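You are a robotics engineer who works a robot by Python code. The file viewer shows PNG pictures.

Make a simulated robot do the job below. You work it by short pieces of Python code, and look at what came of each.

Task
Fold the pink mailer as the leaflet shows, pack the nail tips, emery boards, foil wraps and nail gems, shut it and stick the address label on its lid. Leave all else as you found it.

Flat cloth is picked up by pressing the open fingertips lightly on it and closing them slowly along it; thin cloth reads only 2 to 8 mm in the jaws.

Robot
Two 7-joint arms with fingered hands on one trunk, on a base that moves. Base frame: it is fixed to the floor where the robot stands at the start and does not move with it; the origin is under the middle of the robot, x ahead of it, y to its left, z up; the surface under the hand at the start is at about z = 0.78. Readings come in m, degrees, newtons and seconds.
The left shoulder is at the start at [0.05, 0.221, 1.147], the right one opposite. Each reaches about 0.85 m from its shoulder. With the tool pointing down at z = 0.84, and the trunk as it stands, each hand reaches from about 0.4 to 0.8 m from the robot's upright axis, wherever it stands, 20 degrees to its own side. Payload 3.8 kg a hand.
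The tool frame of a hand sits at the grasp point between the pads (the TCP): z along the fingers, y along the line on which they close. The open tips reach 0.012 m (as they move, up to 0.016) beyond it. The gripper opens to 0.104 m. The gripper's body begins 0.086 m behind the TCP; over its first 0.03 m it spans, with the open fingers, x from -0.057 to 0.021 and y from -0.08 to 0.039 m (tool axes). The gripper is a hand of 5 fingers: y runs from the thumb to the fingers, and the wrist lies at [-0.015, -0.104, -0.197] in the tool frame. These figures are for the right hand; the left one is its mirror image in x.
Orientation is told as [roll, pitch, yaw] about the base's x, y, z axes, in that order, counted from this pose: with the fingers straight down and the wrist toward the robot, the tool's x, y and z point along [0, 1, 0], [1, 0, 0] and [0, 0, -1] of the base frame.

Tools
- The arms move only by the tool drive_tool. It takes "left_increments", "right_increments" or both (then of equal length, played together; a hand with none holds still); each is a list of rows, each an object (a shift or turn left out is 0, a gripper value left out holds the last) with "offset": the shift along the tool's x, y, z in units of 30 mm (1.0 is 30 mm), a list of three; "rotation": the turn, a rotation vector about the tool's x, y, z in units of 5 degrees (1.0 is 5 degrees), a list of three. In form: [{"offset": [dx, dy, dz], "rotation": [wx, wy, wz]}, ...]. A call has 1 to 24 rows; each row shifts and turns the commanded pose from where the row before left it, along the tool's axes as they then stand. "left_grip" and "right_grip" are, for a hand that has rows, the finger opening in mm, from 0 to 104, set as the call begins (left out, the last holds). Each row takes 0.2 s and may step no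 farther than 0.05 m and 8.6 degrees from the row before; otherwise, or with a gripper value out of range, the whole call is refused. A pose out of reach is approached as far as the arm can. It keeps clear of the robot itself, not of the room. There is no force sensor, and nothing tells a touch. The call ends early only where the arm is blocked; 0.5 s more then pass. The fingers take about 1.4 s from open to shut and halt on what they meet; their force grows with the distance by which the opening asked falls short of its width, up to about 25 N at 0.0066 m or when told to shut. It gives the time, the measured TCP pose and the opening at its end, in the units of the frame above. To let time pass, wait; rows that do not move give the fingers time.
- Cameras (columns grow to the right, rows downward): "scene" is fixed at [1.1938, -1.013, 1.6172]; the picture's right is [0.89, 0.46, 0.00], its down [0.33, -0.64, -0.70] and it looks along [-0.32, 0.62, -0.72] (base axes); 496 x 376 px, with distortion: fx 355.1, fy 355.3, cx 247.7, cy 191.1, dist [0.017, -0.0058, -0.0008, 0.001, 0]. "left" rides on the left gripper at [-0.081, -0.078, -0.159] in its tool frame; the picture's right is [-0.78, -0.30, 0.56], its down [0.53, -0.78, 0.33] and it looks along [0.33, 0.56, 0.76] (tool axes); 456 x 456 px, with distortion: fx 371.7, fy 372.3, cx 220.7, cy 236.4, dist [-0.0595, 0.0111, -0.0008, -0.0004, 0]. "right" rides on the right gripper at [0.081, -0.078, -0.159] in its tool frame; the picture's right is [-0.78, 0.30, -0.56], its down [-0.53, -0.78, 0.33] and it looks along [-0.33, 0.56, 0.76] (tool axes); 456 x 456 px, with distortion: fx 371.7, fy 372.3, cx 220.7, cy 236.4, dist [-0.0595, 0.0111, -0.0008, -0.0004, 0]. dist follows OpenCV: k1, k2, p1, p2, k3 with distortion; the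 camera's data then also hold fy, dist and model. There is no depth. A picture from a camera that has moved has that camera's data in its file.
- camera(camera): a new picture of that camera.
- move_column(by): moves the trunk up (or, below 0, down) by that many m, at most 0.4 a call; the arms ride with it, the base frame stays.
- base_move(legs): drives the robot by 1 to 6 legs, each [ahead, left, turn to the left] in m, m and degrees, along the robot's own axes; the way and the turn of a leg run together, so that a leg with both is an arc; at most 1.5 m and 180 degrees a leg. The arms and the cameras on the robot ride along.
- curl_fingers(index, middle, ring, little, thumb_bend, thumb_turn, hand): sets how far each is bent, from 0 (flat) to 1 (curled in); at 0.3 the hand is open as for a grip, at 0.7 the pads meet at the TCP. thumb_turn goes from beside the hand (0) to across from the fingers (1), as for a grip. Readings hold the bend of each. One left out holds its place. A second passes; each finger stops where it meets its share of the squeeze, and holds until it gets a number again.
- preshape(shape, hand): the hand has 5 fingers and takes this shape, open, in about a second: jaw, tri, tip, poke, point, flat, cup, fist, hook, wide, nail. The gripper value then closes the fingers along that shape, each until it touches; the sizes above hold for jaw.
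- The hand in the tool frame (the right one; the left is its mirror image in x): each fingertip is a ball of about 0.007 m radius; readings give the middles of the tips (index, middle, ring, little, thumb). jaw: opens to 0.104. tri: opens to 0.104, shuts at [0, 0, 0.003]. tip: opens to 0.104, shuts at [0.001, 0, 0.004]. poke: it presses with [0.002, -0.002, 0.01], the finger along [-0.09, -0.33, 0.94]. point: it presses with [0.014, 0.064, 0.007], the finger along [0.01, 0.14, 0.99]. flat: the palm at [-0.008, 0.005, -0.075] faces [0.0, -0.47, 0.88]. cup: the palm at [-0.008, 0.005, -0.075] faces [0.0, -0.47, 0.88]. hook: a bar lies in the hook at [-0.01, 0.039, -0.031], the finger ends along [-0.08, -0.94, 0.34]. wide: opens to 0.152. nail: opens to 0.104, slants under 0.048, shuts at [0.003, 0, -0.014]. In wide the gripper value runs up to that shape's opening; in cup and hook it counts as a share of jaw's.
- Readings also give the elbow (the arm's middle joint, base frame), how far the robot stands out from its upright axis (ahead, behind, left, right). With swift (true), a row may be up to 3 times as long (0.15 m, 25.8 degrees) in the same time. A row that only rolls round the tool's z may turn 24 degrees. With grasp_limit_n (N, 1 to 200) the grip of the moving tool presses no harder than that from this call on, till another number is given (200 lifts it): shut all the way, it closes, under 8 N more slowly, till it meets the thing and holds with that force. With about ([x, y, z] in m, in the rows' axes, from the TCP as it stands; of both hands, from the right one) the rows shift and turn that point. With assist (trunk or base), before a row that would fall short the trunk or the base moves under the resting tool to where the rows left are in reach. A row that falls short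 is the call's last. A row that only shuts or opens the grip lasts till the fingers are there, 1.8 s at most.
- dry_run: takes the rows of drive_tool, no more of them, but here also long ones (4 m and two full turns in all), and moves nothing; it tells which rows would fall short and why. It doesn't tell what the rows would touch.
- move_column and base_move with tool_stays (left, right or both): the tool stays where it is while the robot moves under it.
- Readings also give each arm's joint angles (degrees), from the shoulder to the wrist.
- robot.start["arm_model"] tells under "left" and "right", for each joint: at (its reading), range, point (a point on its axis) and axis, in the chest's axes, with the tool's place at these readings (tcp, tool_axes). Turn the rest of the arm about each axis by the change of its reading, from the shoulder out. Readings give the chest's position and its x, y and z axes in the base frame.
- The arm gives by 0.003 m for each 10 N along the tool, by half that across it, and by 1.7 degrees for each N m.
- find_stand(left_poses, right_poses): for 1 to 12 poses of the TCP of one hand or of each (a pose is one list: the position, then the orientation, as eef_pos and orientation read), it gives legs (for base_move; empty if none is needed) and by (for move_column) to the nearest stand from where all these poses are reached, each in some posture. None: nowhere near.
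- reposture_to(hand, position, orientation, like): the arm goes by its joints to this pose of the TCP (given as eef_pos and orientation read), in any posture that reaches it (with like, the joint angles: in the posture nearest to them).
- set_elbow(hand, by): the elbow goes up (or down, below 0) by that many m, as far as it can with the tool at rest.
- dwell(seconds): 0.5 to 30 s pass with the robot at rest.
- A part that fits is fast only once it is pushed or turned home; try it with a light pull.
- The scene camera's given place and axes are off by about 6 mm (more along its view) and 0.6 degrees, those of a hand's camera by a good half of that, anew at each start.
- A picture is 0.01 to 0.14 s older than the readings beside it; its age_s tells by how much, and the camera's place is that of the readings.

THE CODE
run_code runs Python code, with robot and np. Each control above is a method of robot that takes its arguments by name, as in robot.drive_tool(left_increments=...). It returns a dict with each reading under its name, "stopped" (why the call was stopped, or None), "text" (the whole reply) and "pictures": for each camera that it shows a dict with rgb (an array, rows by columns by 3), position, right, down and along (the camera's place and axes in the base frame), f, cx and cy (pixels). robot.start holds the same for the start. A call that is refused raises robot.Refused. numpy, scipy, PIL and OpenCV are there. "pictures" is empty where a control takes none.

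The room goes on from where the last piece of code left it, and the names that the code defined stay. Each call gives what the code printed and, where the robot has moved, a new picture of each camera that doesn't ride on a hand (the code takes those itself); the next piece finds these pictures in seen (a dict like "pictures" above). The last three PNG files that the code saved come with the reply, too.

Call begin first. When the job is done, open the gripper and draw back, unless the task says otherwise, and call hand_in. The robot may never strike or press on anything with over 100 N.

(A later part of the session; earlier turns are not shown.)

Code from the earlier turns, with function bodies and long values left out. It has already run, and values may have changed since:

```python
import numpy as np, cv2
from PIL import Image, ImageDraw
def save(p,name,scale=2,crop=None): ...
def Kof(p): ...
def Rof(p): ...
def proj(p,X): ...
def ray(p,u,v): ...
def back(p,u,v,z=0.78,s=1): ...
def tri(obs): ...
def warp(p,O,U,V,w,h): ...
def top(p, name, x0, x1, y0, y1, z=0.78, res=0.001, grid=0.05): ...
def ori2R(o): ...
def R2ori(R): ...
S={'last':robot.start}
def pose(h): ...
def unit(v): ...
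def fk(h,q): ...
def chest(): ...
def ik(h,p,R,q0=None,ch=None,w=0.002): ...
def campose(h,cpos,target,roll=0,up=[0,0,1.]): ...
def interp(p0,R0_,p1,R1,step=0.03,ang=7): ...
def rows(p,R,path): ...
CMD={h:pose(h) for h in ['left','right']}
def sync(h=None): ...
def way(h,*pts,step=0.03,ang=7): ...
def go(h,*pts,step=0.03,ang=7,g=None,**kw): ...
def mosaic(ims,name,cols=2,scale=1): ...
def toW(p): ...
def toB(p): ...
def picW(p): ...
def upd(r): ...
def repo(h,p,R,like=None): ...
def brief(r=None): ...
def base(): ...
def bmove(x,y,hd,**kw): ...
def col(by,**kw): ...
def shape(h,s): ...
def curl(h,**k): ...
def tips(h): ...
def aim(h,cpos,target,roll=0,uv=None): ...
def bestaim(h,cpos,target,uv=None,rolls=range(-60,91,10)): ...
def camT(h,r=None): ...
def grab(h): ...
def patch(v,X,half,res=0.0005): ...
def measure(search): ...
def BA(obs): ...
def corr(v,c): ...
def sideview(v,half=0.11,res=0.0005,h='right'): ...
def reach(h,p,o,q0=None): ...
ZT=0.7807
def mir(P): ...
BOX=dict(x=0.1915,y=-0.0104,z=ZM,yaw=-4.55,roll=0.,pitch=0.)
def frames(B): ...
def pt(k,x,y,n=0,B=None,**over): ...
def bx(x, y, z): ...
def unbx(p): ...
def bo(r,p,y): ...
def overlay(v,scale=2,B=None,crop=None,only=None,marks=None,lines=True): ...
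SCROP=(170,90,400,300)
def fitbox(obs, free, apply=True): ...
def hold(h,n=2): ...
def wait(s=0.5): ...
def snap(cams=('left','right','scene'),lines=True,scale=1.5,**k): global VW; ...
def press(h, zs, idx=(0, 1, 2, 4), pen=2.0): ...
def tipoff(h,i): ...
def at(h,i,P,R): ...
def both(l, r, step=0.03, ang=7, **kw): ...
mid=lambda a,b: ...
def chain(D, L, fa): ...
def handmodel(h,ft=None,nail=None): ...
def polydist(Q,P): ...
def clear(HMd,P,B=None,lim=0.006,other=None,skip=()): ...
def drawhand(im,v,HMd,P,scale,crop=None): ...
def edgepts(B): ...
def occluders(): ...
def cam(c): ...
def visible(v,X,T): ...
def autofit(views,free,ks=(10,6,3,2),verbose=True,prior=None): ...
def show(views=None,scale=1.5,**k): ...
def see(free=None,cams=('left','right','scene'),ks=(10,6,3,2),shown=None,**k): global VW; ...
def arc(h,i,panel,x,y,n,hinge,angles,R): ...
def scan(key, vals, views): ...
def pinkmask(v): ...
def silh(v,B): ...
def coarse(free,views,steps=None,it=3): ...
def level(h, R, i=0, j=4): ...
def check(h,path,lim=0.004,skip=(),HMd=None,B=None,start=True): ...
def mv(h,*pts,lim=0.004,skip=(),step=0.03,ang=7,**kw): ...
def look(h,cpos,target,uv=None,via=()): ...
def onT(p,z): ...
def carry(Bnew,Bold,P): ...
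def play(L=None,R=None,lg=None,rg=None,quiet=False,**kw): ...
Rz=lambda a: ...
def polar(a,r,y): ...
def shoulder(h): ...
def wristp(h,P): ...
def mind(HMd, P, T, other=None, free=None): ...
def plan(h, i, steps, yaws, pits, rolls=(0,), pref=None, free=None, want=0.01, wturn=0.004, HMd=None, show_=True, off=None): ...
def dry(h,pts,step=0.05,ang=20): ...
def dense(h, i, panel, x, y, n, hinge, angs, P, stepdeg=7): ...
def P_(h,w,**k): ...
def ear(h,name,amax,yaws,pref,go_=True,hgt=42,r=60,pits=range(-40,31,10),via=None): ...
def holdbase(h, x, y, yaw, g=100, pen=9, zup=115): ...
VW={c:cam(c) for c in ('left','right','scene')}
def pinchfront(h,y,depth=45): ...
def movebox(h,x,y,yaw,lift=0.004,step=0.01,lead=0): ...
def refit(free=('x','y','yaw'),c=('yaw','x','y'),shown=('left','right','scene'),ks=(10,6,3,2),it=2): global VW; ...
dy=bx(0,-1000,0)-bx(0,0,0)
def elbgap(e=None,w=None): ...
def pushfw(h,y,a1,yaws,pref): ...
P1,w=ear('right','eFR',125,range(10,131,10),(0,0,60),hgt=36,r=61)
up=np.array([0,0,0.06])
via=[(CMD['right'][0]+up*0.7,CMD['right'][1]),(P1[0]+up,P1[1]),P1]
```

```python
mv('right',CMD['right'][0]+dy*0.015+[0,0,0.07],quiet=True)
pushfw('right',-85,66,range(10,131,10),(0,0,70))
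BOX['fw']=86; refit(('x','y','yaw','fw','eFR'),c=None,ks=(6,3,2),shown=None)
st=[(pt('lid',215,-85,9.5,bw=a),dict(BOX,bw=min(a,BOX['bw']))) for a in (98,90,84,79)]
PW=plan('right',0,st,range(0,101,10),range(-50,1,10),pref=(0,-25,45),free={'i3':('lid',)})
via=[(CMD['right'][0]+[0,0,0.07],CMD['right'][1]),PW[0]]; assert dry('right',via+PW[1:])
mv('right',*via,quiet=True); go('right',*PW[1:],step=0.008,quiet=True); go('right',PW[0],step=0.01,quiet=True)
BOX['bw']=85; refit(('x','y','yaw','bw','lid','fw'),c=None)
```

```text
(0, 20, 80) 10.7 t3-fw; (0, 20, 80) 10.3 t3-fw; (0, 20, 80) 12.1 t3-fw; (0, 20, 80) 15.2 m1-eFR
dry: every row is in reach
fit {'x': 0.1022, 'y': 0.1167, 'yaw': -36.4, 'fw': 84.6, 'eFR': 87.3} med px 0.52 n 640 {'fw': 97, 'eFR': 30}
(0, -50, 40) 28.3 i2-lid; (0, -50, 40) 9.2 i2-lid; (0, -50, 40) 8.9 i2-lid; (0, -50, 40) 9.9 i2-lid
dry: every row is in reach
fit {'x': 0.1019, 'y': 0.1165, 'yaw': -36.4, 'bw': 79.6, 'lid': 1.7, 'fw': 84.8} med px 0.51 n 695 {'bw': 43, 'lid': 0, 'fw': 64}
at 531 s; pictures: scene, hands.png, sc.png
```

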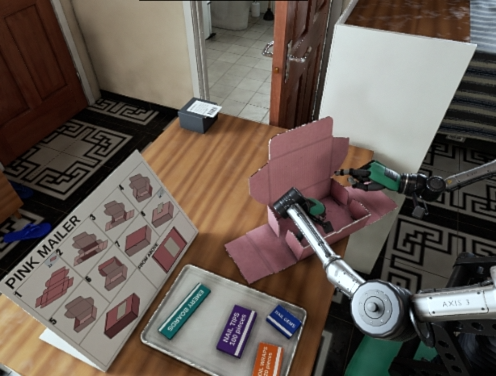

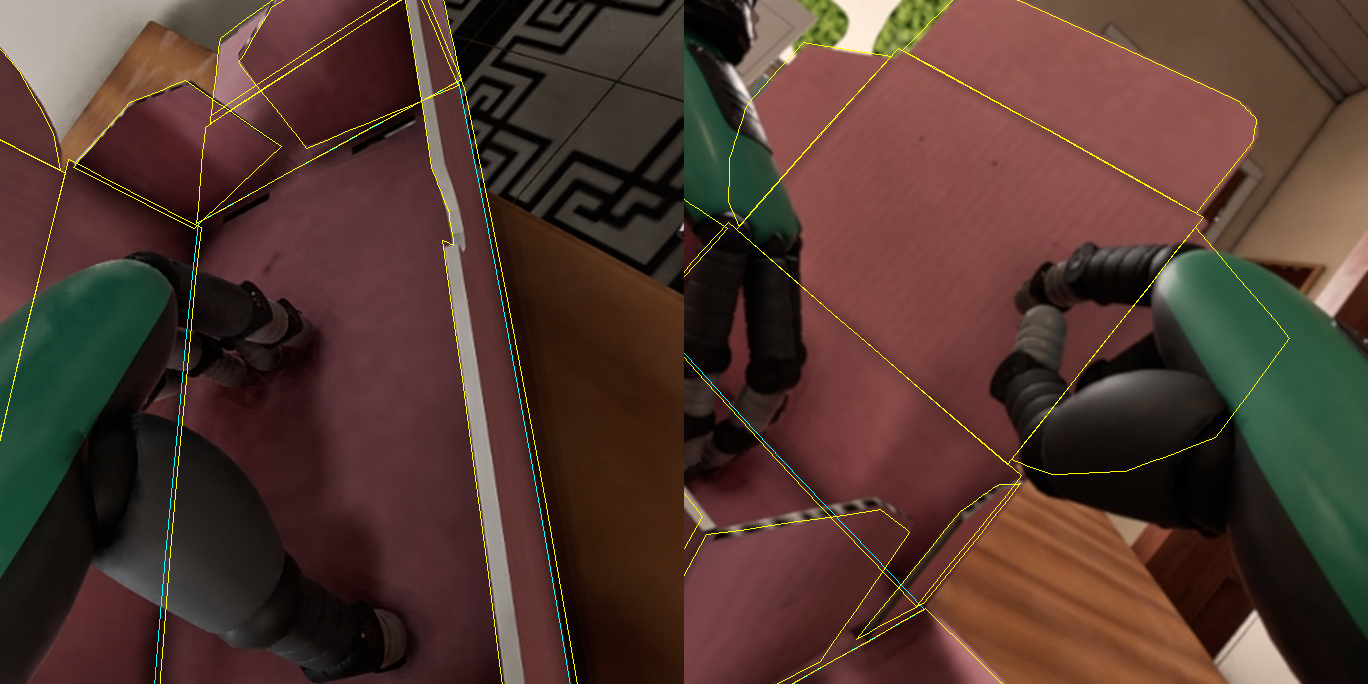

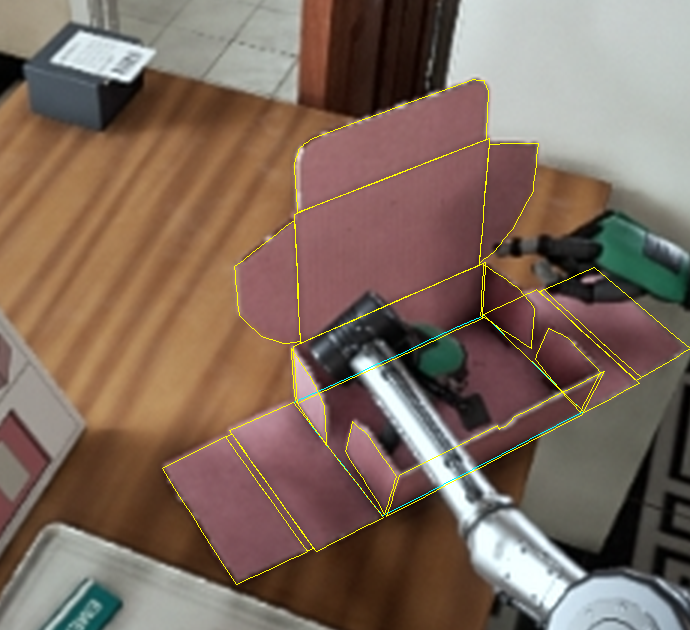

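```python
def side_state(s,ow,phi=0): return dict(BOX,**{'ow'+s:ow,'st'+s:phi/2,'in'+s:phi/2})
def raise_plan(h,s,yaws,pref,rolls=(0,)):
    g=1 if s=='L' else -1; st=[]
    st.append((pt('in'+s,-100,232*g,-18,B=side_state(s,0)),side_state(s,0)))
    st.append((pt('in'+s,-52,232*g,-16,B=side_state(s,0)),side_state(s,0)))
    for a,ph in ((0,0),(15,5),(30,10),(45,12),(60,14),(75,14),(90,16),(90,30)):
        B=side_state(s,a,ph); st.append((pt('in'+s,-50,(232 if ph<20 else 240)*g,-10,B=B),B))
    return plan(h,0,st,yaws,range(-75,-4,10),rolls=rolls,pref=pref,free={'i3':('in'+s,),'i2':('in'+s,)},want=0.008),st
PS,st=raise_plan('right','R',range(0,81,10),(0,-45,40))
for P in PS[::2]: q=ik('right',*P); print(np.round(P[0],3),np.round(q[0]),round(q[1],4),np.round(q[3][3],2),np.round(wristp('right',P),2),round(elbgap(q[3][3],wristp('right',P)),3))
HR=handmodel('right')
for P,(X,B) in zip(PS,st): print(clear(HR,P,B,lim=0.004))
```

```text
(0, -65, 10) 30.0 ; (0, -65, 10) 7.7 i1-inR; (0, -65, 10) 7.0 i1-inR; (0, -65, 10) 6.1 i1-inR; (0, -65, 10) 6.3 i1-inR; (0, -65, 20) 9.5 i1-inR; (0, -55, 20) 10.0 i1-inR; (0, -55, 20) 15.6 i1-inR; (0, -55, 20) 14.7 t3-inR; (0, -55, 20) 12.7 t3-inR
[-0.146 -0.012  0.708] [  -6.   24.  -68.   69. -104.  -93.  138.] 0.0 [-0.47 -0.09  0.96] [-0.35  0.07  0.7 ] 0.324
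[-0.106 -0.041  0.716] [  -2.   27.  -65.   71. -102.  -88.  138.] 0.0 [-0.46 -0.11  0.96] [-0.31  0.04  0.71] 0.303
[-0.099 -0.032  0.779] [  -6.   34.  -62.   90. -101.  -84.  127.] 0.0 [-0.48 -0.13  0.98] [-0.3   0.05  0.77] 0.307
[-0.082 -0.001  0.828] [ -9.  43. -59. 112. -92. -69. 115.] 0.0 [-0.49 -0.17  1.01] [-0.3   0.05  0.86] 0.301
[-0.048  0.045  0.844] [ -6.  34. -60. 110. -90. -66. 106.] 0.0 [-0.47 -0.14  0.98] [-0.26  0.09  0.87] 0.302
{}
{'i3-inR': -2.4, 'i2-inR': -5.1}
{'i3-inR': -8.4, 'i2-inR': -9.4}
{'i3-inR': -6.8, 'i2-inR': -8.9}
{'i3-inR': -4.2, 'i2-inR': -5.6}
{'i3-inR': 0.4, 'i2-inR': -0.6}
{'i3-inR': 1.5, 'i2-inR': 1.5}
{'i3-inR': 1.5}
{'i3-inR': 1.5}
{'i3-inR': 1.5}
at 531 s; pictures: none, as the robot has not moved
```

```python
def raise_plan(h,s,yaws,pref,rolls=(0,)):
    g=1 if s=='L' else -1; st=[]
    st.append((pt('in'+s,-92,262*g,-30,B=side_state(s,0)),side_state(s,0)))
    st.append((pt('in'+s,-50,230*g,-30,B=side_state(s,0)),side_state(s,0)))
    for a,ph,n in ((0,0,-22),(15,5,-20),(30,10,-17),(45,12,-13),(60,14,-10),(75,14,-10),(90,16,-10),(90,30,-10)):
        B=side_state(s,a,ph); st.append((pt('in'+s,-48,(230 if ph<20 else 240)*g,n,B=B),B))
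    return plan(h,0,st,yaws,range(-65,-4,10),rolls=rolls,pref=pref,free={'i3':('in'+s,),'i2':('in'+s,)},want=0.008),st
PS,st=raise_plan('right','R',range(40,81,10),(0,-50,40))
for P,(X,B) in zip(PS,st): print(clear(HR,P,B,lim=0.004),np.round(wristp('right',P),2))
via=[(bx(-40,-200,170),CMD['right'][1]),(PS[0][0]+[-0.02,0,0.13],PS[0][1]),PS[0]]
print(check('right',via+PS[1:2],lim=0.006)); dry('right',via+PS[1:])
```

```text
(0, -65, 40) 30.0 ; (0, -65, 40) 4.9 i1-inR; (0, -65, 40) -2.8 i1-inR; (0, -65, 40) 4.1 i1-inR; (0, -65, 40) 11.5 i1-inR; (0, -65, 40) 16.2 i1-inR; (0, -65, 40) 20.7 i1-inR; (0, -65, 40) 22.2 i3-stR; (0, -65, 40) 17.2 t2-owR; (0, -65, 40) 7.8 t2-owR
{} [-0.37 -0.08  0.69]
{} [-0.32 -0.08  0.69]
{'i3-inR': 3.6, 'i1-inR': -2.8, 'i2-inR': -2.3} [-0.32 -0.08  0.69]
{} [-0.32 -0.09  0.73]
{} [-0.32 -0.08  0.76]
{} [-0.3  -0.06  0.79]
{'i3-inR': 1.5} [-0.29 -0.04  0.81]
{'i3-inR': 1.5} [-0.27 -0.02  0.82]
{'i3-inR': 1.5} [-0.26  0.    0.83]
{'i3-inR': 1.5} [-0.25  0.01  0.83]
{}
dry: every row is in reach
at 533 s; pictures: scene
```

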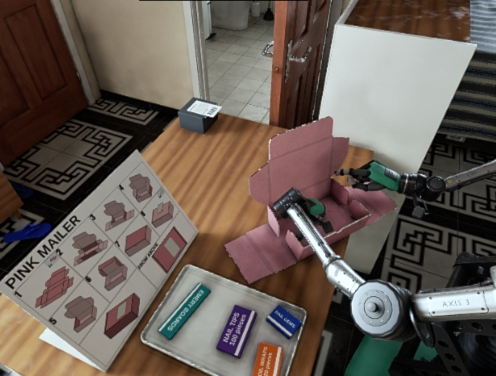

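```python
mv('right',*via,quiet=True); go('right',PS[1],step=0.015); go('right',*PS[2:6],step=0.01)
BOX.update(owR=48,stR=6,inR=6); refit(('x','y','yaw','owR','inR'),c=('owR',),shown=None); overlay(VW['scene'],3,crop=SCROP).save('sc1.png')
go('right',*PS[6:9],step=0.01); wait(0.5)
BOX.update(owR=88,stR=8,inR=8); refit(('x','y','yaw','owR','inR','fw','bw'),c=('inR',)); brief()
```

```text
right at [-0.1009 -0.0547  0.6959] err mm [-0.8 -0.1 -0.2] deg 0.3 open 0.0002
right at [-0.0848 -0.0354  0.7975] err mm [-1.9 -0.7 -2.9] deg 0.2 open 0.0002
fit {'x': 0.1025, 'y': 0.116, 'yaw': -36.2, 'owR': 45.2, 'inR': -3.4} med px 0.50 n 788 {'owR': 42, 'inR': 68}
right at [-0.0374  0.0309  0.8367] err mm [-3.1 -0.5 -0. ] deg 0.3 open 0.0002
fit {'x': 0.102, 'y': 0.1154, 'yaw': -36.1, 'owR': 90.0, 'inR': 1.0, 'fw': 85.0, 'bw': 80.0} med px 0.50 n 777 {'owR': 53, 'inR': 74, 'fw': 97, 'bw': 31}
t 549.6 stopped None base [ -0.381   0.212 -15.2  ] chest [-0.395  0.219  1.235]
  left [0.1143 0.1445 0.7933] [   0.6   -1.5 -108.2] open 0.0918 q [45.0, 22.4, -50.1, 66.5, 80.2, -69.5, -72.1] elb [-0.08   0.461  1.035]
  right [-0.0373  0.0309  0.8368] [  0.2 -65.3   3.5] open 0.0963 q [-0.9, 44.1, -59.9, 102.2, -111.6, -56.1, 136.7] elb [-0.457 -0.182  1.003]
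at 550 s; pictures: scene, sc1.png, hands.png, sc.png
```

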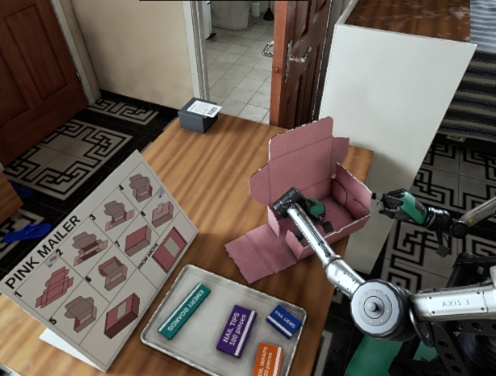

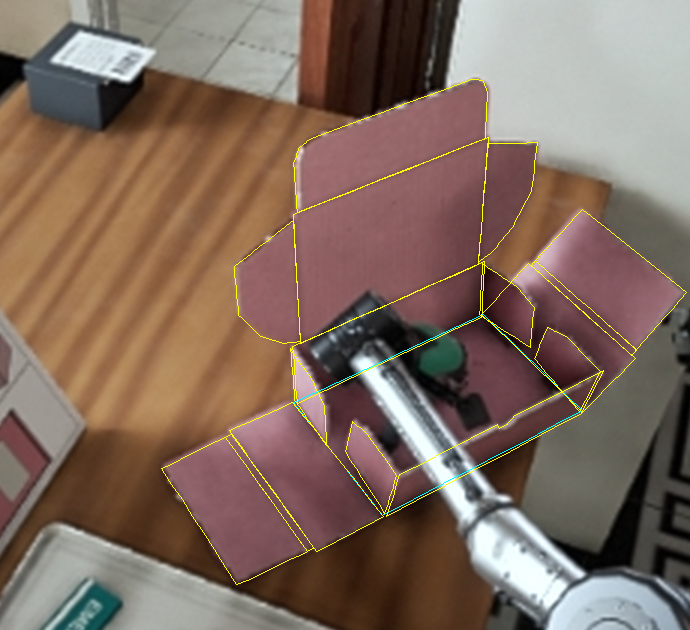

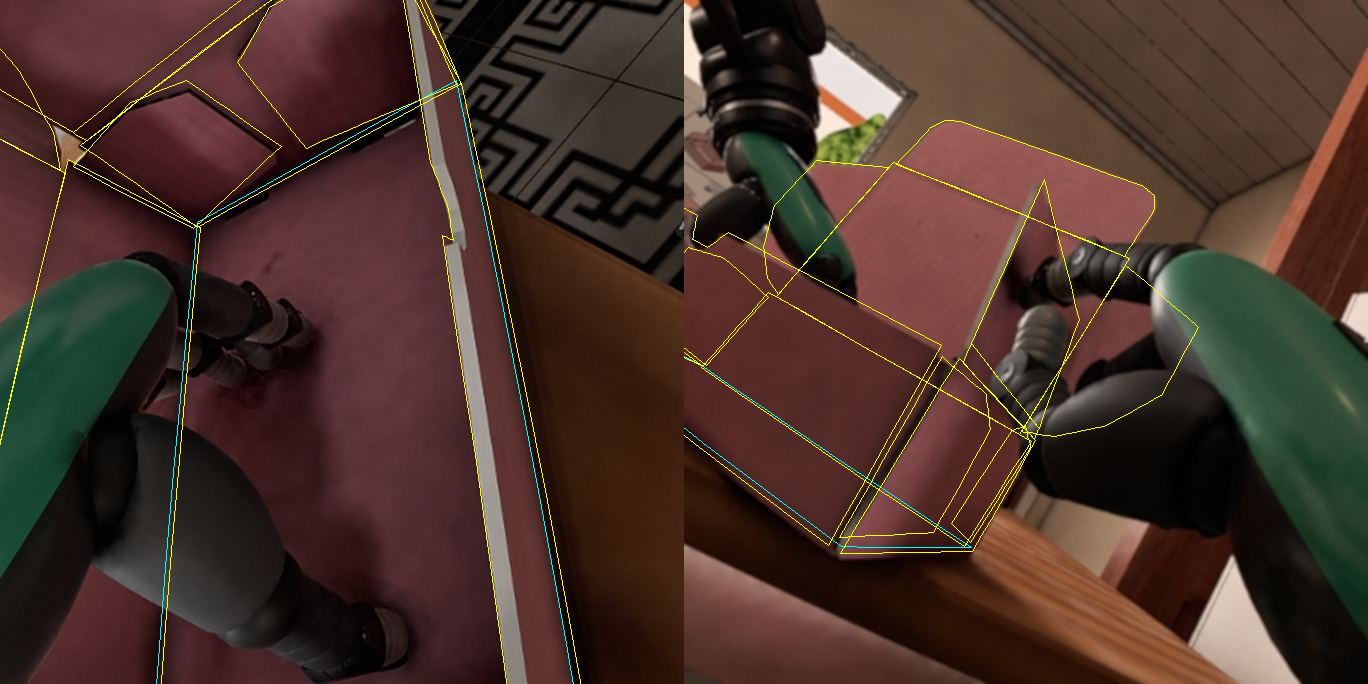

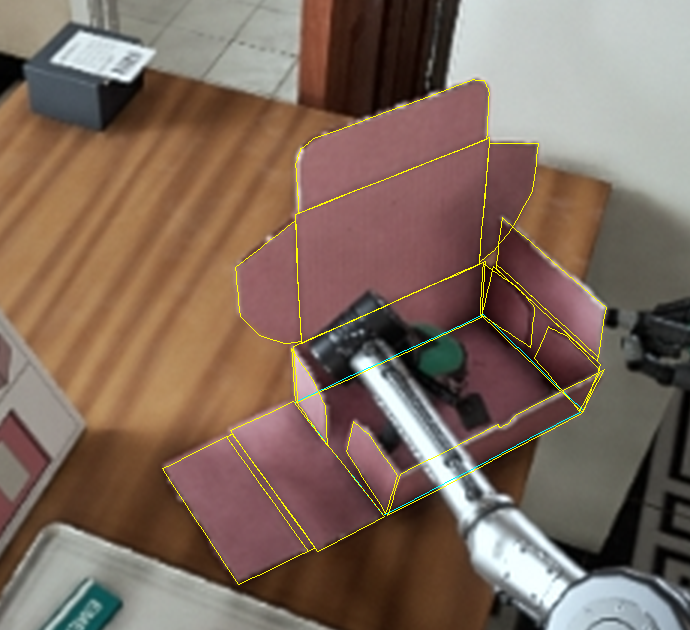

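```python
st=[]
for ph,x,yf in ((18,-48,236),(30,-44,246),(45,-38,253),(60,-32,255),(75,-28,255),(90,-25,255),(105,-25,255)):
    B=side_state('R',90,ph); st.append((pt('inR',x,-yf,-9,B=B),B))
PS2=plan('right',0,st,range(20,81,10),range(-65,6,10),pref=(0,-35,45),free={'i3':('inR',)},want=0.008)
print(check('right',PS2[:1],skip=('inR','stR'))); assert dry('right',PS2)
go('right',*PS2[:4],step=0.008,ang=5)
BOX.update(side_state('R',90,60)); refit(('x','y','yaw','owR','stR','inR'),c=None,shown=None); overlay(VW['right'],1.5).save('r1.png')
go('right',*PS2[4:],step=0.008,ang=5)
BOX.update(side_state('R',88,105)); refit(('x','y','yaw','owR','stR','inR','fw','bw'),c=None)
```

```text
(0, -25, 50) 7.8 i2-inR; (0, -25, 50) 10.5 i2-inR; (0, -25, 50) 13.3 i2-inR; (0, -25, 50) 15.1 i2-inR; (0, -25, 50) 9.4 t2-inR; (0, -15, 50) 8.6 t2-inR; (0, -5, 50) 7.6 t2-inR
{}
dry: every row is in reach
right at [-0.022   0.0462  0.8681] err mm [-0.9 -0.2  0. ] deg 0.6 open 0.0
fit {'x': 0.1019, 'y': 0.1154, 'yaw': -36.2, 'owR': 97.1, 'stR': 2.7, 'inR': 45.8} med px 0.50 n 825 {'owR': 35, 'stR': 21, 'inR': 83}
right at [-0.0138  0.0517  0.8498] err mm [-0.9 -0.7  2.1] deg 0.6 open 0.0
fit {'x': 0.1013, 'y': 0.1146, 'yaw': -36.2, 'owR': 96.2, 'stR': 27.9, 'inR': 70.2, 'fw': 85.7, 'bw': 80.4} med px 0.49 n 642 {'owR': 19, 'stR': 25, 'inR': 91, 'fw': 111, 'bw': 9}
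at 560 s; pictures: scene, r1.png, hands.png, sc.png
```

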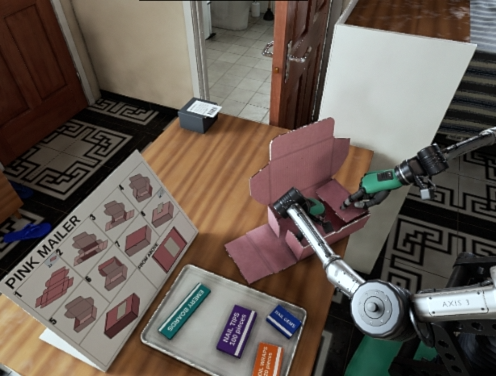

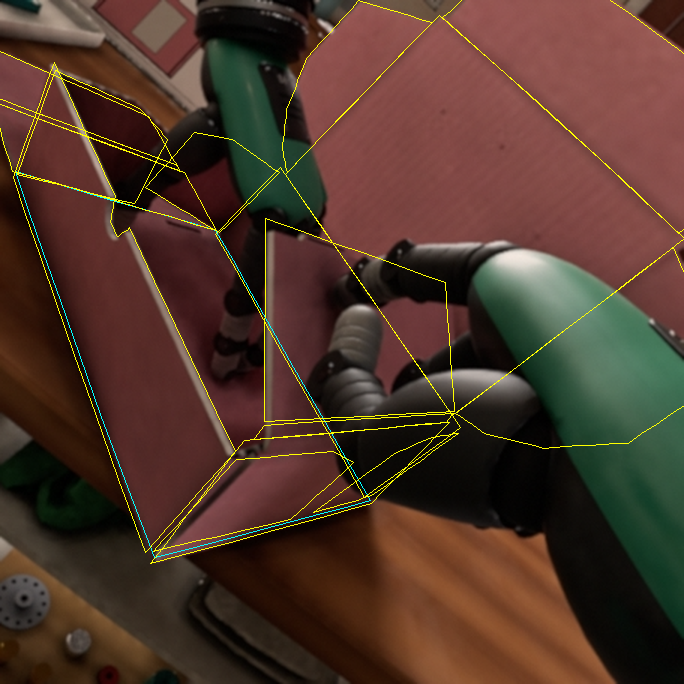

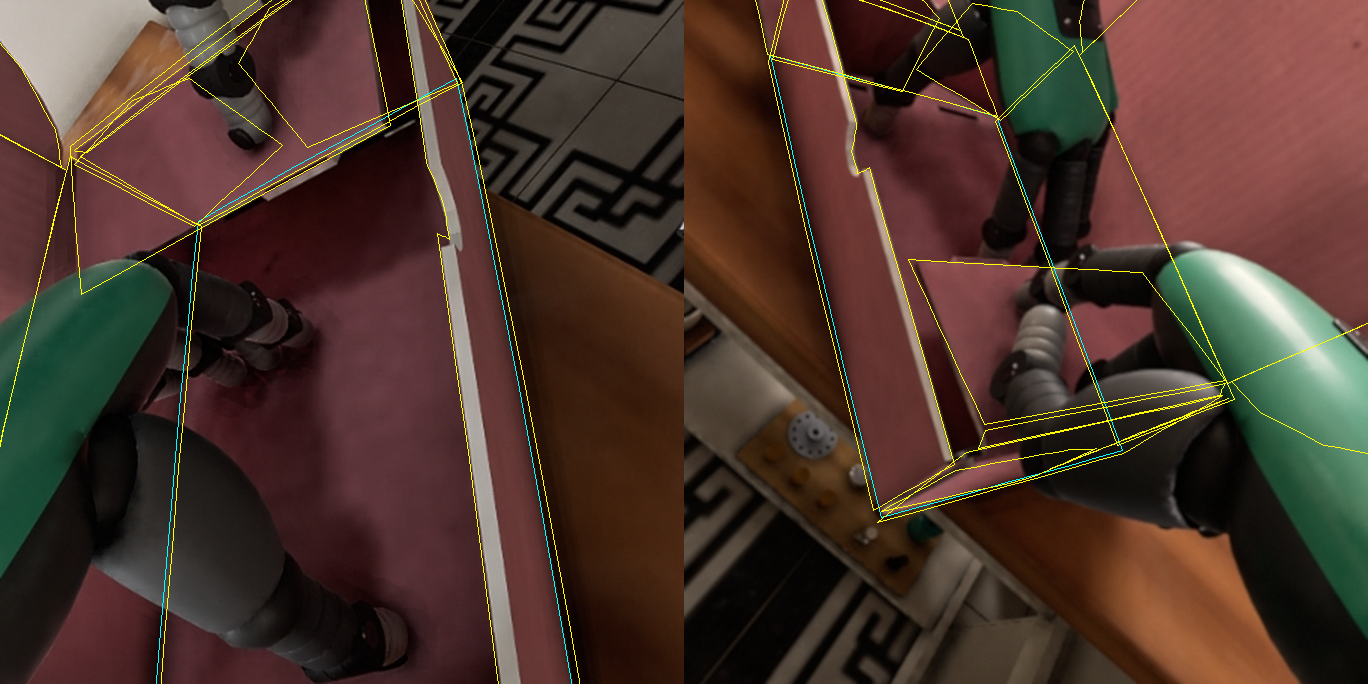

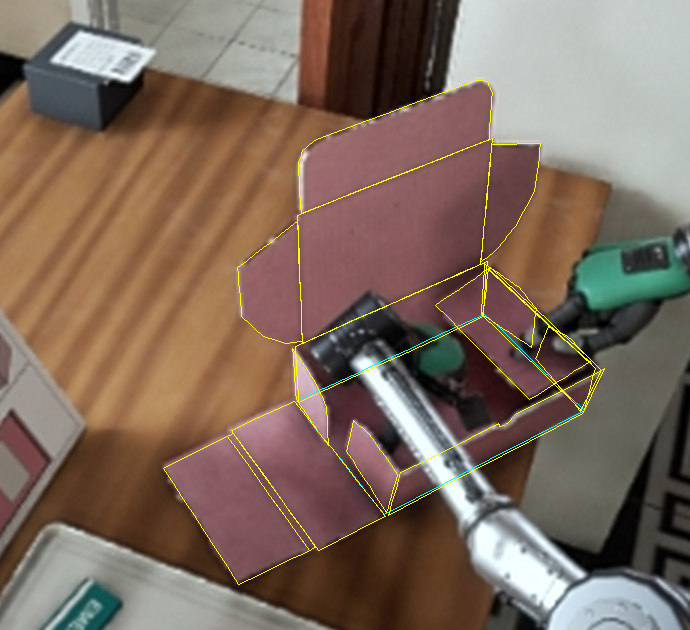

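```python
JAW={104:[[0.006,0.059,0.003],[-0.011,0.059,0.004],[-0.028,0.06,0],[-0.043,0.057,-0.019],[0,-0.06,0.002]],0:[[0.006,0.007,0.004],[-0.011,0.007,0.004],[-0.027,0.008,0],[-0.042,0.01,-0.012],[0,-0.008,0.003]]}
def jawtips(h,g):
    a=np.array(JAW[0])+(np.array(JAW[104])-np.array(JAW[0]))*g/104; a[3,2]=-0.012-0.007*max(0,(g-60)/44)
    if h=='left': a[:,0]*=-1
    return a
B55=side_state('R',90,55); Rj=bo(0,-12,88)
Pp=at('right',0,pt('inR',-22,-253,-10,B=B55),Rj); print(clear(HR,Pp,B55,lim=0.012,other=(handmodel('left'),pose('left'))))
print(clear(handmodel('right',jawtips('right',104),False),Pp,B55,lim=0.012,other=(handmodel('left'),pose('left'))))
q=ik('right',*Pp); print(np.round(q[0]),q[1],elbgap(q[3][3],wristp('right',Pp)))
def pinchpose(h,s,ph,zt,d=50,x=-20,ow=90,yaw=90):
    g=1 if s=='L' else -1; B=side_state(s,ow,ph)
    f=pt('in'+s,x,(201+d)*g,-8.5,B=B); t=pt('ow'+s,x,(121+zt-1.5)*g,-9,B=B); D=np.linalg.norm(f-t); tilt=np.degrees(np.arcsin((f[2]-t[2])/D))
    op=max(0,D*1000-14.5); ft=jawtips(h,op); R=bo(0,-tilt,-yaw*g); mid=(ft[0]+ft[4])/2; mid[0]=ft[0][0]
    return ((f+t)/2-R@mid,R),op,B,tilt
for ph,zt in ((70,66),(90,62),(105,57),(120,52),(135,46),(150,40),(162,36),(172,33),(180,30)):
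    P,op,B,tilt=pinchpose('right','R',ph,zt); print(ph,round(op),round(tilt),clear(handmodel('right',jawtips('right',op),False),P,B,lim=0.008,other=(handmodel('left'),pose('left'))),round(ik('right',*P)[1],4))
```

```text
{'i3-inR': 1.7}
{'m2-inR': 11.0, 'i3-inR': 0.3, 'm3-inR': -0.3, 'r3-inR': 3.3}
[ 31.  54. -46. 111.  81. -46. -34.] 1.3555852382426328e-05 0.11695143847661117
70 55 35 {'t3-eFR': 1.2, 't3-owR': 0.7, 't3-stR': 3.8, 'i3-inR': -0.4, 'm3-inR': -0.9, 'r3-inR': 3.2} 0.0
90 55 22 {'t3-eFR': 0.9, 't3-owR': 0.6, 't3-stR': 6.6, 'i3-inR': -0.4, 'm3-inR': -0.9, 'r3-inR': 3.2} 0.0
105 53 15 {'t3-eFR': 0.9, 't3-owR': 0.6, 'i3-inR': -0.3, 'm3-inR': -0.8, 'r3-inR': 3.2} 0.0
120 49 8 {'t3-eFR': 0.9, 't3-owR': 0.5, 'i3-inR': -0.2, 'm3-inR': -0.6, 'r3-inR': 3.2} 0.0
135 42 2 {'t3-eFR': 0.8, 't3-owR': 0.5, 'i3-inR': -0.2, 'm3-inR': -0.4, 'r3-inR': 3.0} 0.0
150 34 -3 {'t3-eFR': 0.8, 't3-owR': 0.4, 'i3-inR': -0.1, 'm3-inR': -0.2, 'r3-inR': 2.8} 0.0
162 25 -8 {'t3-eFR': 0.8, 't3-owR': 0.4, 'i3-inR': 0.0, 'm3-inR': -0.1, 'r3-inR': 2.5} 0.0
172 17 -11 {'t3-eFR': 0.8, 't2-eFR': 7.8, 't3-owR': 0.3, 't2-owR': 7.4, 't2-stR': 7.8, 'l3-inR': 7.4, 'i3-inR': 0.1, 'm3-inR': 0.0, 'r3-inR': 2.3} 0.0
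180 11 -13 {'t2-eFR': 7.6, 'i3-eFR': 6.4, 'm3-eFR': 7.2, 't3-eFR': 0.8, 't3-owR': 0.3, 't2-owR': 7.2, 't1-owR': 8.0, 'i3-owR': 7.1, 'm3-owR': 7.1, 't1-stR': 8.0, 't2-stR': 7.9, 't3-inR': 7.3, 'r3-inR': 2.0, 'l3-inR': 6.0, 'i3-inR': 0.1, 'm3-inR': 0.1} 0.0
at 560 s; pictures: none, as the robot has not moved
```

```python
go('right',PS2[5],PS2[4],Pp,step=0.008,ang=5,quiet=True)
shape('right','jaw'); wait(0.5); print(unbx(tips('right')))
BOX.update(B55); refit(('x','y','yaw','owR','stR','inR'),c=None,shown=None); overlay(VW['scene'],3,crop=SCROP).save('sc1.png')
P_('right',hold('right',2),rg=62,quiet=True) if False else None
# close from the open jaw while the fingertips stay on the panel
B70=side_state('R',90,62); f=pt('inR',-20,-251,-8.5,B=B70)
for op,pit in ((90,-16),(76,-21),(64,-26)):
    R=bo(0,pit,90); go('right',(f-R@jawtips('right',op)[0],R),g=op,step=0.008,ang=4,quiet=True)
print(unbx(tips('right'))[[0,1,4]])
for ph,zt in ((78,64),(90,62),(105,57),(120,52),(135,46)):
    P,op,B,tilt=pinchpose('right','R',ph,zt); go('right',P,g=op,step=0.007,ang=4,quiet=True); print(ph,round(op),S['last']['right_opening'],unbx(tips('right'))[[0,1,4]].tolist())
BOX.update(B); refit(('x','y','yaw','owR','stR','inR','fw','bw'),c=None)
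```

```text
[[ -16.4  -86.1  113.7]
 [   1.4  -82.7  114.4]
 [  17.2  -84.3  119. ]
 [  32.3  -92.   135.2]
 [ -14.3 -199.6   90.9]]
fit {'x': 0.1017, 'y': 0.1147, 'yaw': -36.1, 'owR': 93.7, 'stR': -50.6, 'inR': 105.4} med px 0.51 n 852 {'owR': 62, 'stR': 31, 'inR': 84}
[[ -20.1  -76.8  110.4]
 [  -3.3  -77.9  110.3]
 [ -16.4 -145.4   78.6]]
78 55 0.056 [[-20.1, -70.5, 97.8], [-3.3, -69.9, 97.5], [-13.8, -132.3, 62.7]]
90 55 0.0544 [[-22.2, -65.6, 86.2], [-4.8, -65.7, 87.3], [-16.7, -129.4, 60.1]]
105 53 0.0528 [[-22.9, -63.2, 72.7], [-5.1, -61.6, 72.2], [-16.6, -128.0, 56.1]]
120 49 0.0495 [[-22.7, -66.6, 59.6], [-6.4, -67.9, 59.1], [-17.2, -132.3, 51.3]]
135 42 0.0401 [[-21.4, -74.6, 47.5], [-4.3, -72.6, 47.4], [-15.8, -125.5, 47.2]]
fit {'x': 0.1021, 'y': 0.1144, 'yaw': -36.1, 'owR': 92.3, 'stR': 87.9, 'inR': 45.3, 'fw': 87.0, 'bw': 84.4} med px 0.47 n 666 {'owR': 60, 'stR': 21, 'inR': 56, 'fw': 125, 'bw': 10}
at 578 s; pictures: scene, sc1.png, hands.png, sc.png
```

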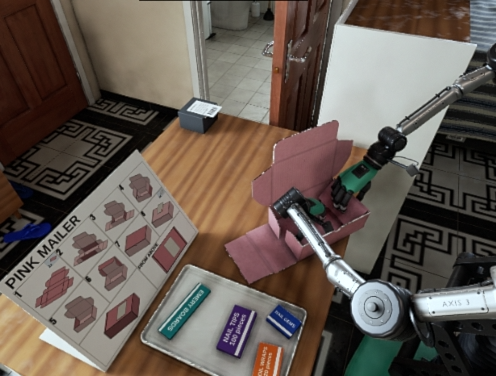

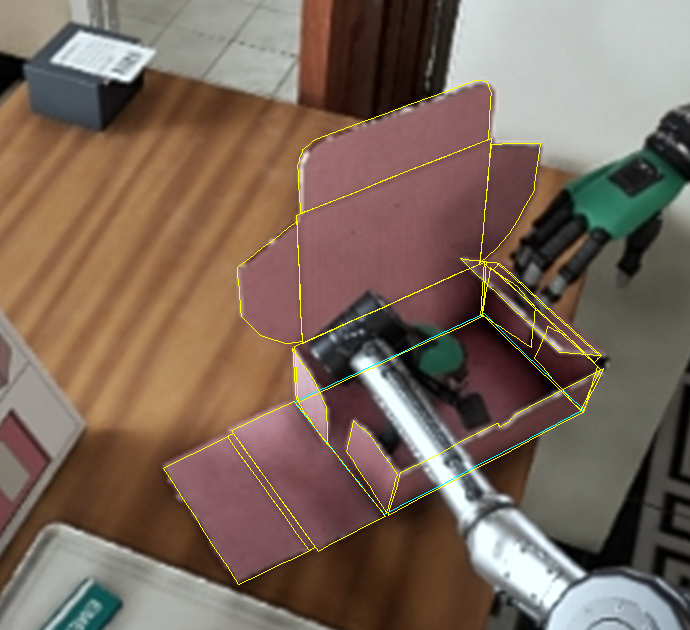

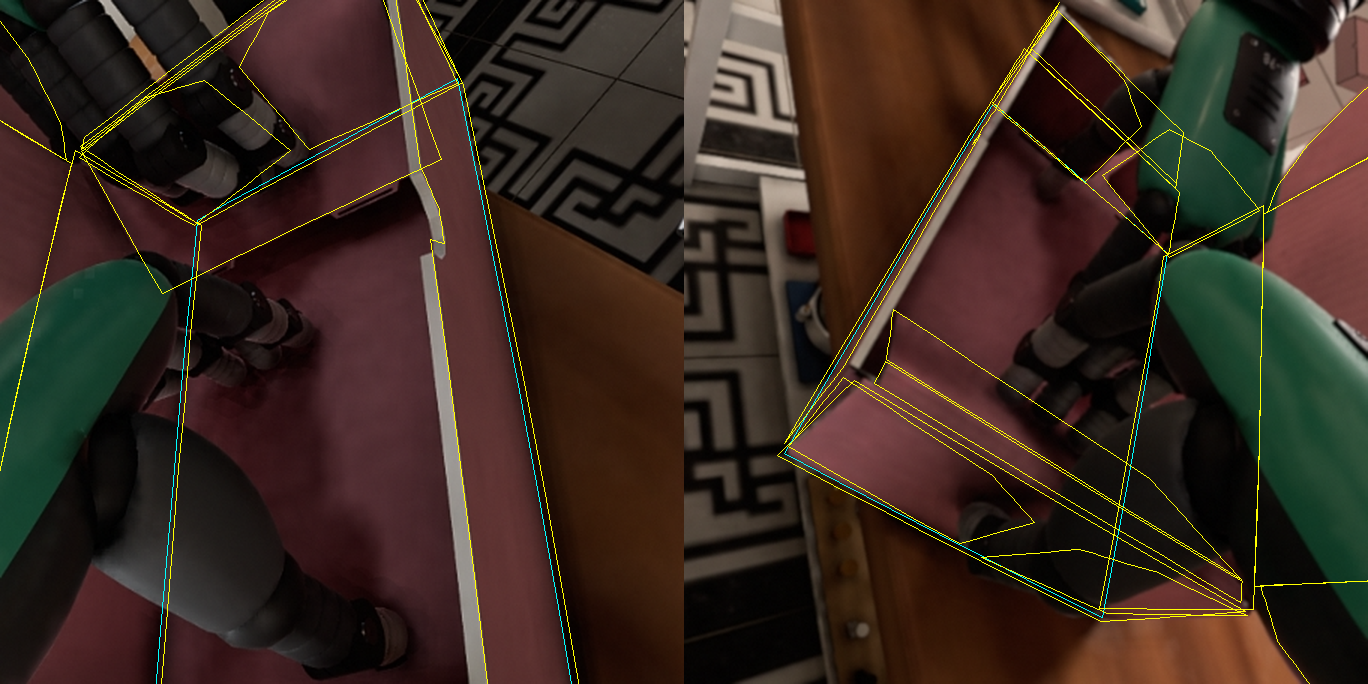

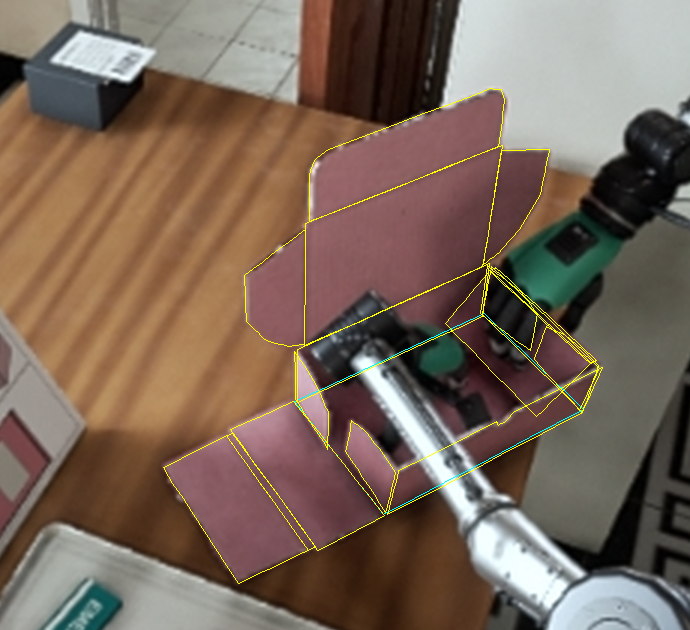

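```python
for ph,zt in ((148,41),(158,37),(167,34),(174,32),(180,30)):
    P,op,B,tilt=pinchpose('right','R',ph,zt); go('right',P,g=op,step=0.005,ang=3,quiet=True); wait(0.5); print(ph,round(op),S['last']['right_opening'],unbx(tips('right'))[[0,1,2,4]].tolist(),np.round((pose('right')[0]-CMD['right'][0])*1000,1))
BOX.update(owR=90,stR=90,inR=88); refit(('x','y','yaw','owR','inR','fw','bw'),c=None,ks=(6,3,2),shown=('left','right'))
def zoom(v,c,half,name,out=900,gain=1.8):
    u,w=proj(v,c)[0]; a=np.clip(v['rgb'].astype(float)*gain,0,255).astype(np.uint8)
    im=Image.fromarray(a).crop((int(u-half),int(w-half),int(u+half),int(w+half))).resize((out,out),Image.LANCZOS)
    if name: im.save(name)
    return im
zoom(VW['left'],bx(0,-114,15),110,'z.png');
```

```text
148 35 0.0365 [[-22.5, -80.5, 36.4], [-5.4, -79.7, 36.6], [10.8, -79.4, 40.3], [-15.5, -130.7, 39.7]] [-1.4  1.6 -1.3]
158 28 0.0247 [[-21.5, -89.4, 29.8], [-4.7, -89.0, 31.2], [10.7, -89.7, 35.0], [-15.7, -126.0, 36.3]] [-1.2  1.4 -1.5]
167 21 0.0226 [[-21.3, -91.4, 30.2], [-3.5, -90.3, 30.2], [11.5, -91.6, 34.4], [-14.9, -126.4, 37.4]] [0.4 2.  2.2]
174 16 0.0211 [[-22.0, -94.8, 30.4], [-4.0, -92.5, 31.4], [10.8, -94.0, 34.1], [-16.5, -126.3, 37.5]] [0.4 3.8 4.6]
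180 11 0.0213 [[-22.0, -95.1, 30.3], [-4.0, -92.8, 31.2], [10.8, -94.2, 33.9], [-16.4, -126.5, 37.8]] [1.8 5.7 6.4]
fit {'x': 0.1019, 'y': 0.1147, 'yaw': -36.3, 'owR': 90.8, 'inR': 93.1, 'fw': 87.2, 'bw': 84.3} med px 0.48 n 565 {'owR': 52, 'inR': 10, 'fw': 100, 'bw': 7}
at 587 s; pictures: scene, hands.png, z.png
```

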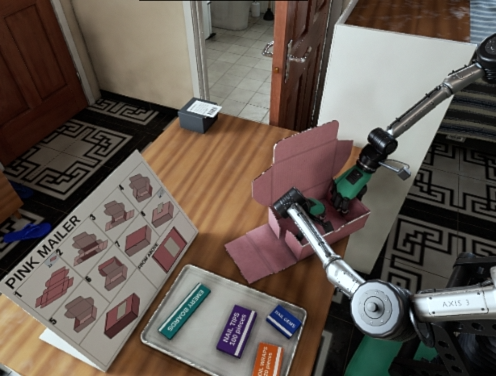

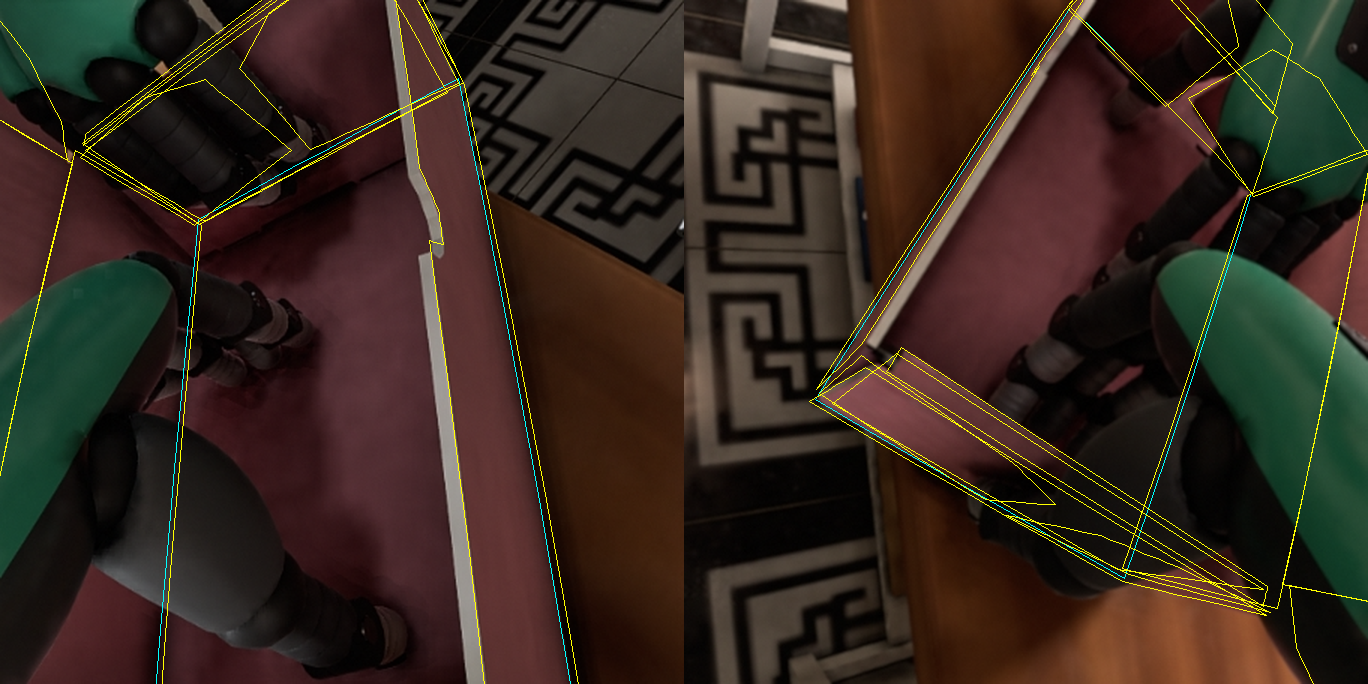

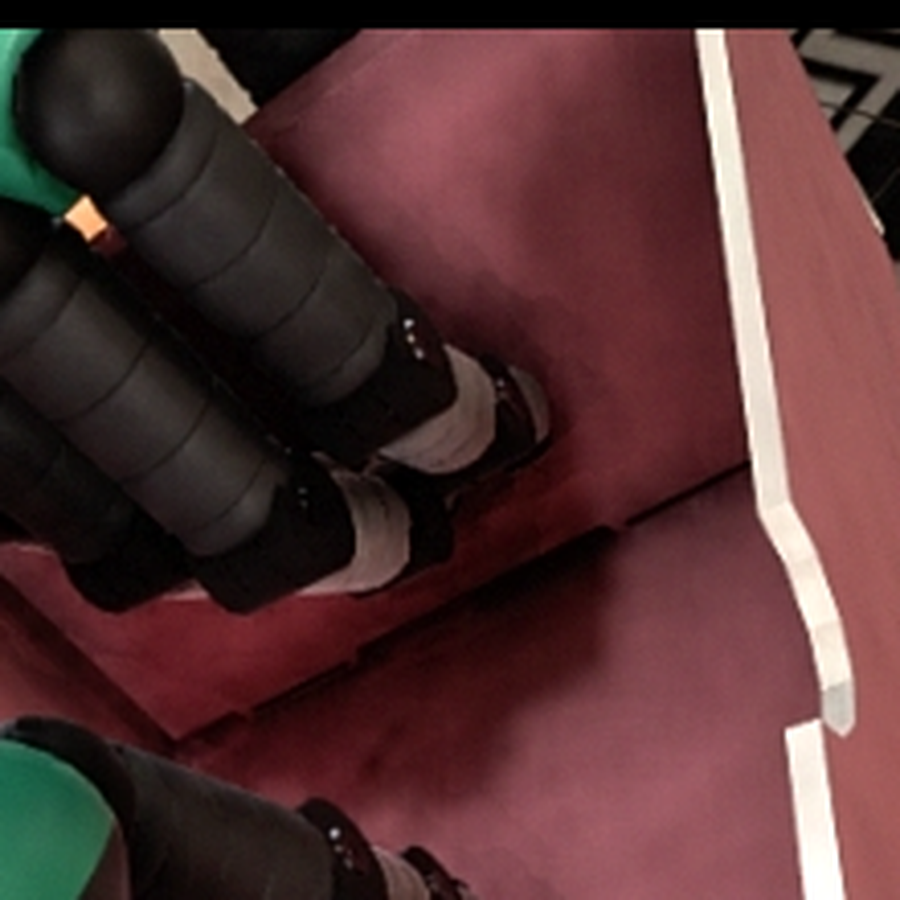

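```python
v=VW['left']; u0,w0=proj(v,bx(0,-114,15))[0]; u0=int(u0-110); w0=int(w0-110)
for zx,zy in ((175,740),(245,715),(355,660),(615,530),(745,463)):
    print(unbx(back(v,u0+zx/4.09-0.4,w0+zy/4.09-0.4,ZT+0.003)))
BOX.update(inR=75); HRn=handmodel('right'); print(clear(HRn,pose('right'),lim=0.008,other=(handmodel('left'),pose('left'))))
print(R2ori(Rz(-BOX['yaw'])@pose('right')[1]),R2ori(Rz(-BOX['yaw'])@CMD['right'][1]),S['last']['right_bend'])
zoom(VW['right'],bx(-65,-117,70),70,'z.png',gain=1.3);
```

```text
[ 76.6 -93.8   3. ]
[ 57.7 -91.4   3. ]
[ 30.8 -91.4   3. ]
[-23.7 -91.7   3. ]
[-47.2 -92.3   3. ]
{'t3-eFR': -2.6, 't2-eFR': 5.7, 't3-owR': -2.7, 't2-owR': 5.8, 't2-stR': 7.1, 'l3-inR': 4.7, 'i3-inR': -2.1, 'm3-inR': 0.4, 'r3-inR': -0.3}
[-0.3    11.2    90.5057] [-0.     12.6526 90.1612] [0.63, 0.61, 0.64, 0.65, 0.62, 1.0]
at 587 s; pictures: z.png
```

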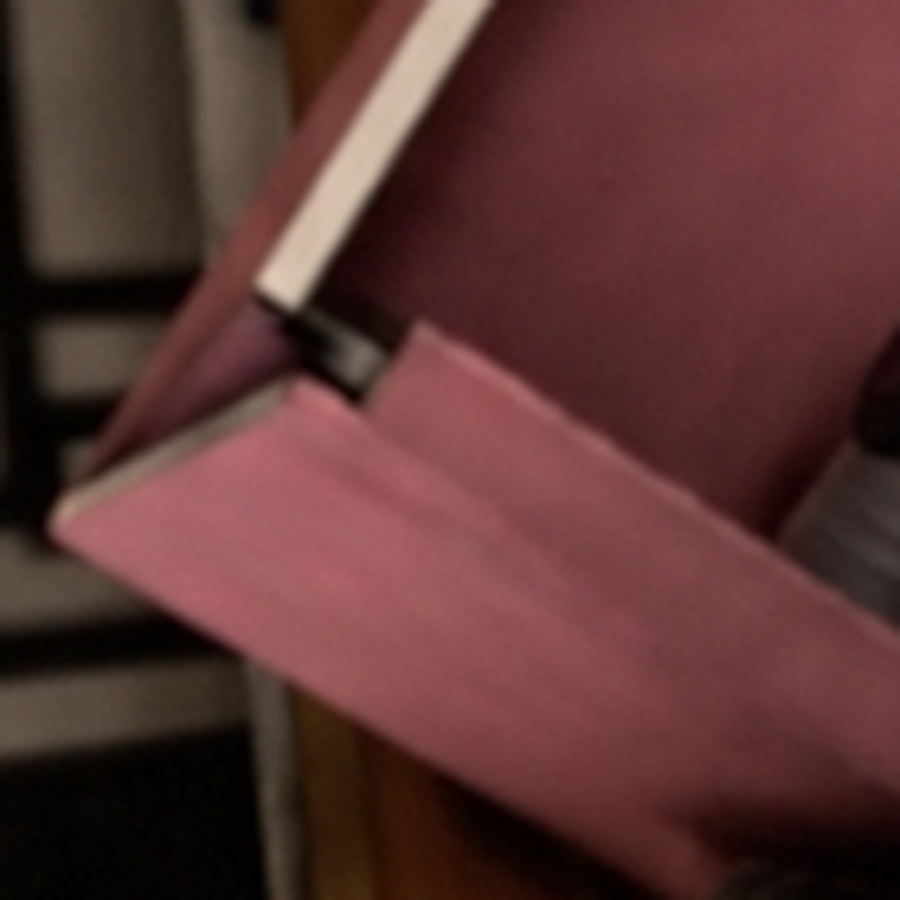

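```python
def st_():
    print(S['last']['right_opening'],unbx(tips('right'))[[0,1,2,4]].tolist(),'err',np.round(Rz(-BOX['yaw'])@(pose('right')[0]-CMD['right'][0])*1000,1),'Lerr',np.round((pose('left')[0]-CMD['left'][0])*1000,1))
def dbox(x,y,z): return bx(x,y,z)-bx(0,0,0)
for d in ((0,2,5),(0,0,4),(0,0,3)):
    go('right',CMD['right'][0]+dbox(*d),g=0,step=0.002,quiet=True); wait(0.5); st_()
v=cam('left'); zoom(v,bx(0,-114,15),110,'z.png');
```

```text
0.0209 [[-21.3, -98.9, 29.3], [-3.9, -96.8, 28.6], [11.8, -98.5, 33.9], [-14.4, -127.0, 36.1]] err [-1.5  1.1  0.1] Lerr [ 1.5 -3.  12.1]
0.0095 [[-22.3, -106.4, 31.0], [-3.7, -107.0, 30.6], [12.3, -105.6, 35.6], [-14.3, -126.5, 37.5]] err [-1.3 -2.2 -3. ] Lerr [ 1.8 -3.7 11.1]
0.0089 [[-21.1, -105.7, 31.8], [-3.4, -106.4, 32.3], [14.5, -105.4, 37.6], [-14.8, -125.8, 38.1]] err [-1.  -1.6 -4.3] Lerr [ 1.6 -4.6 11.6]
at 594 s; pictures: scene, z.png
```

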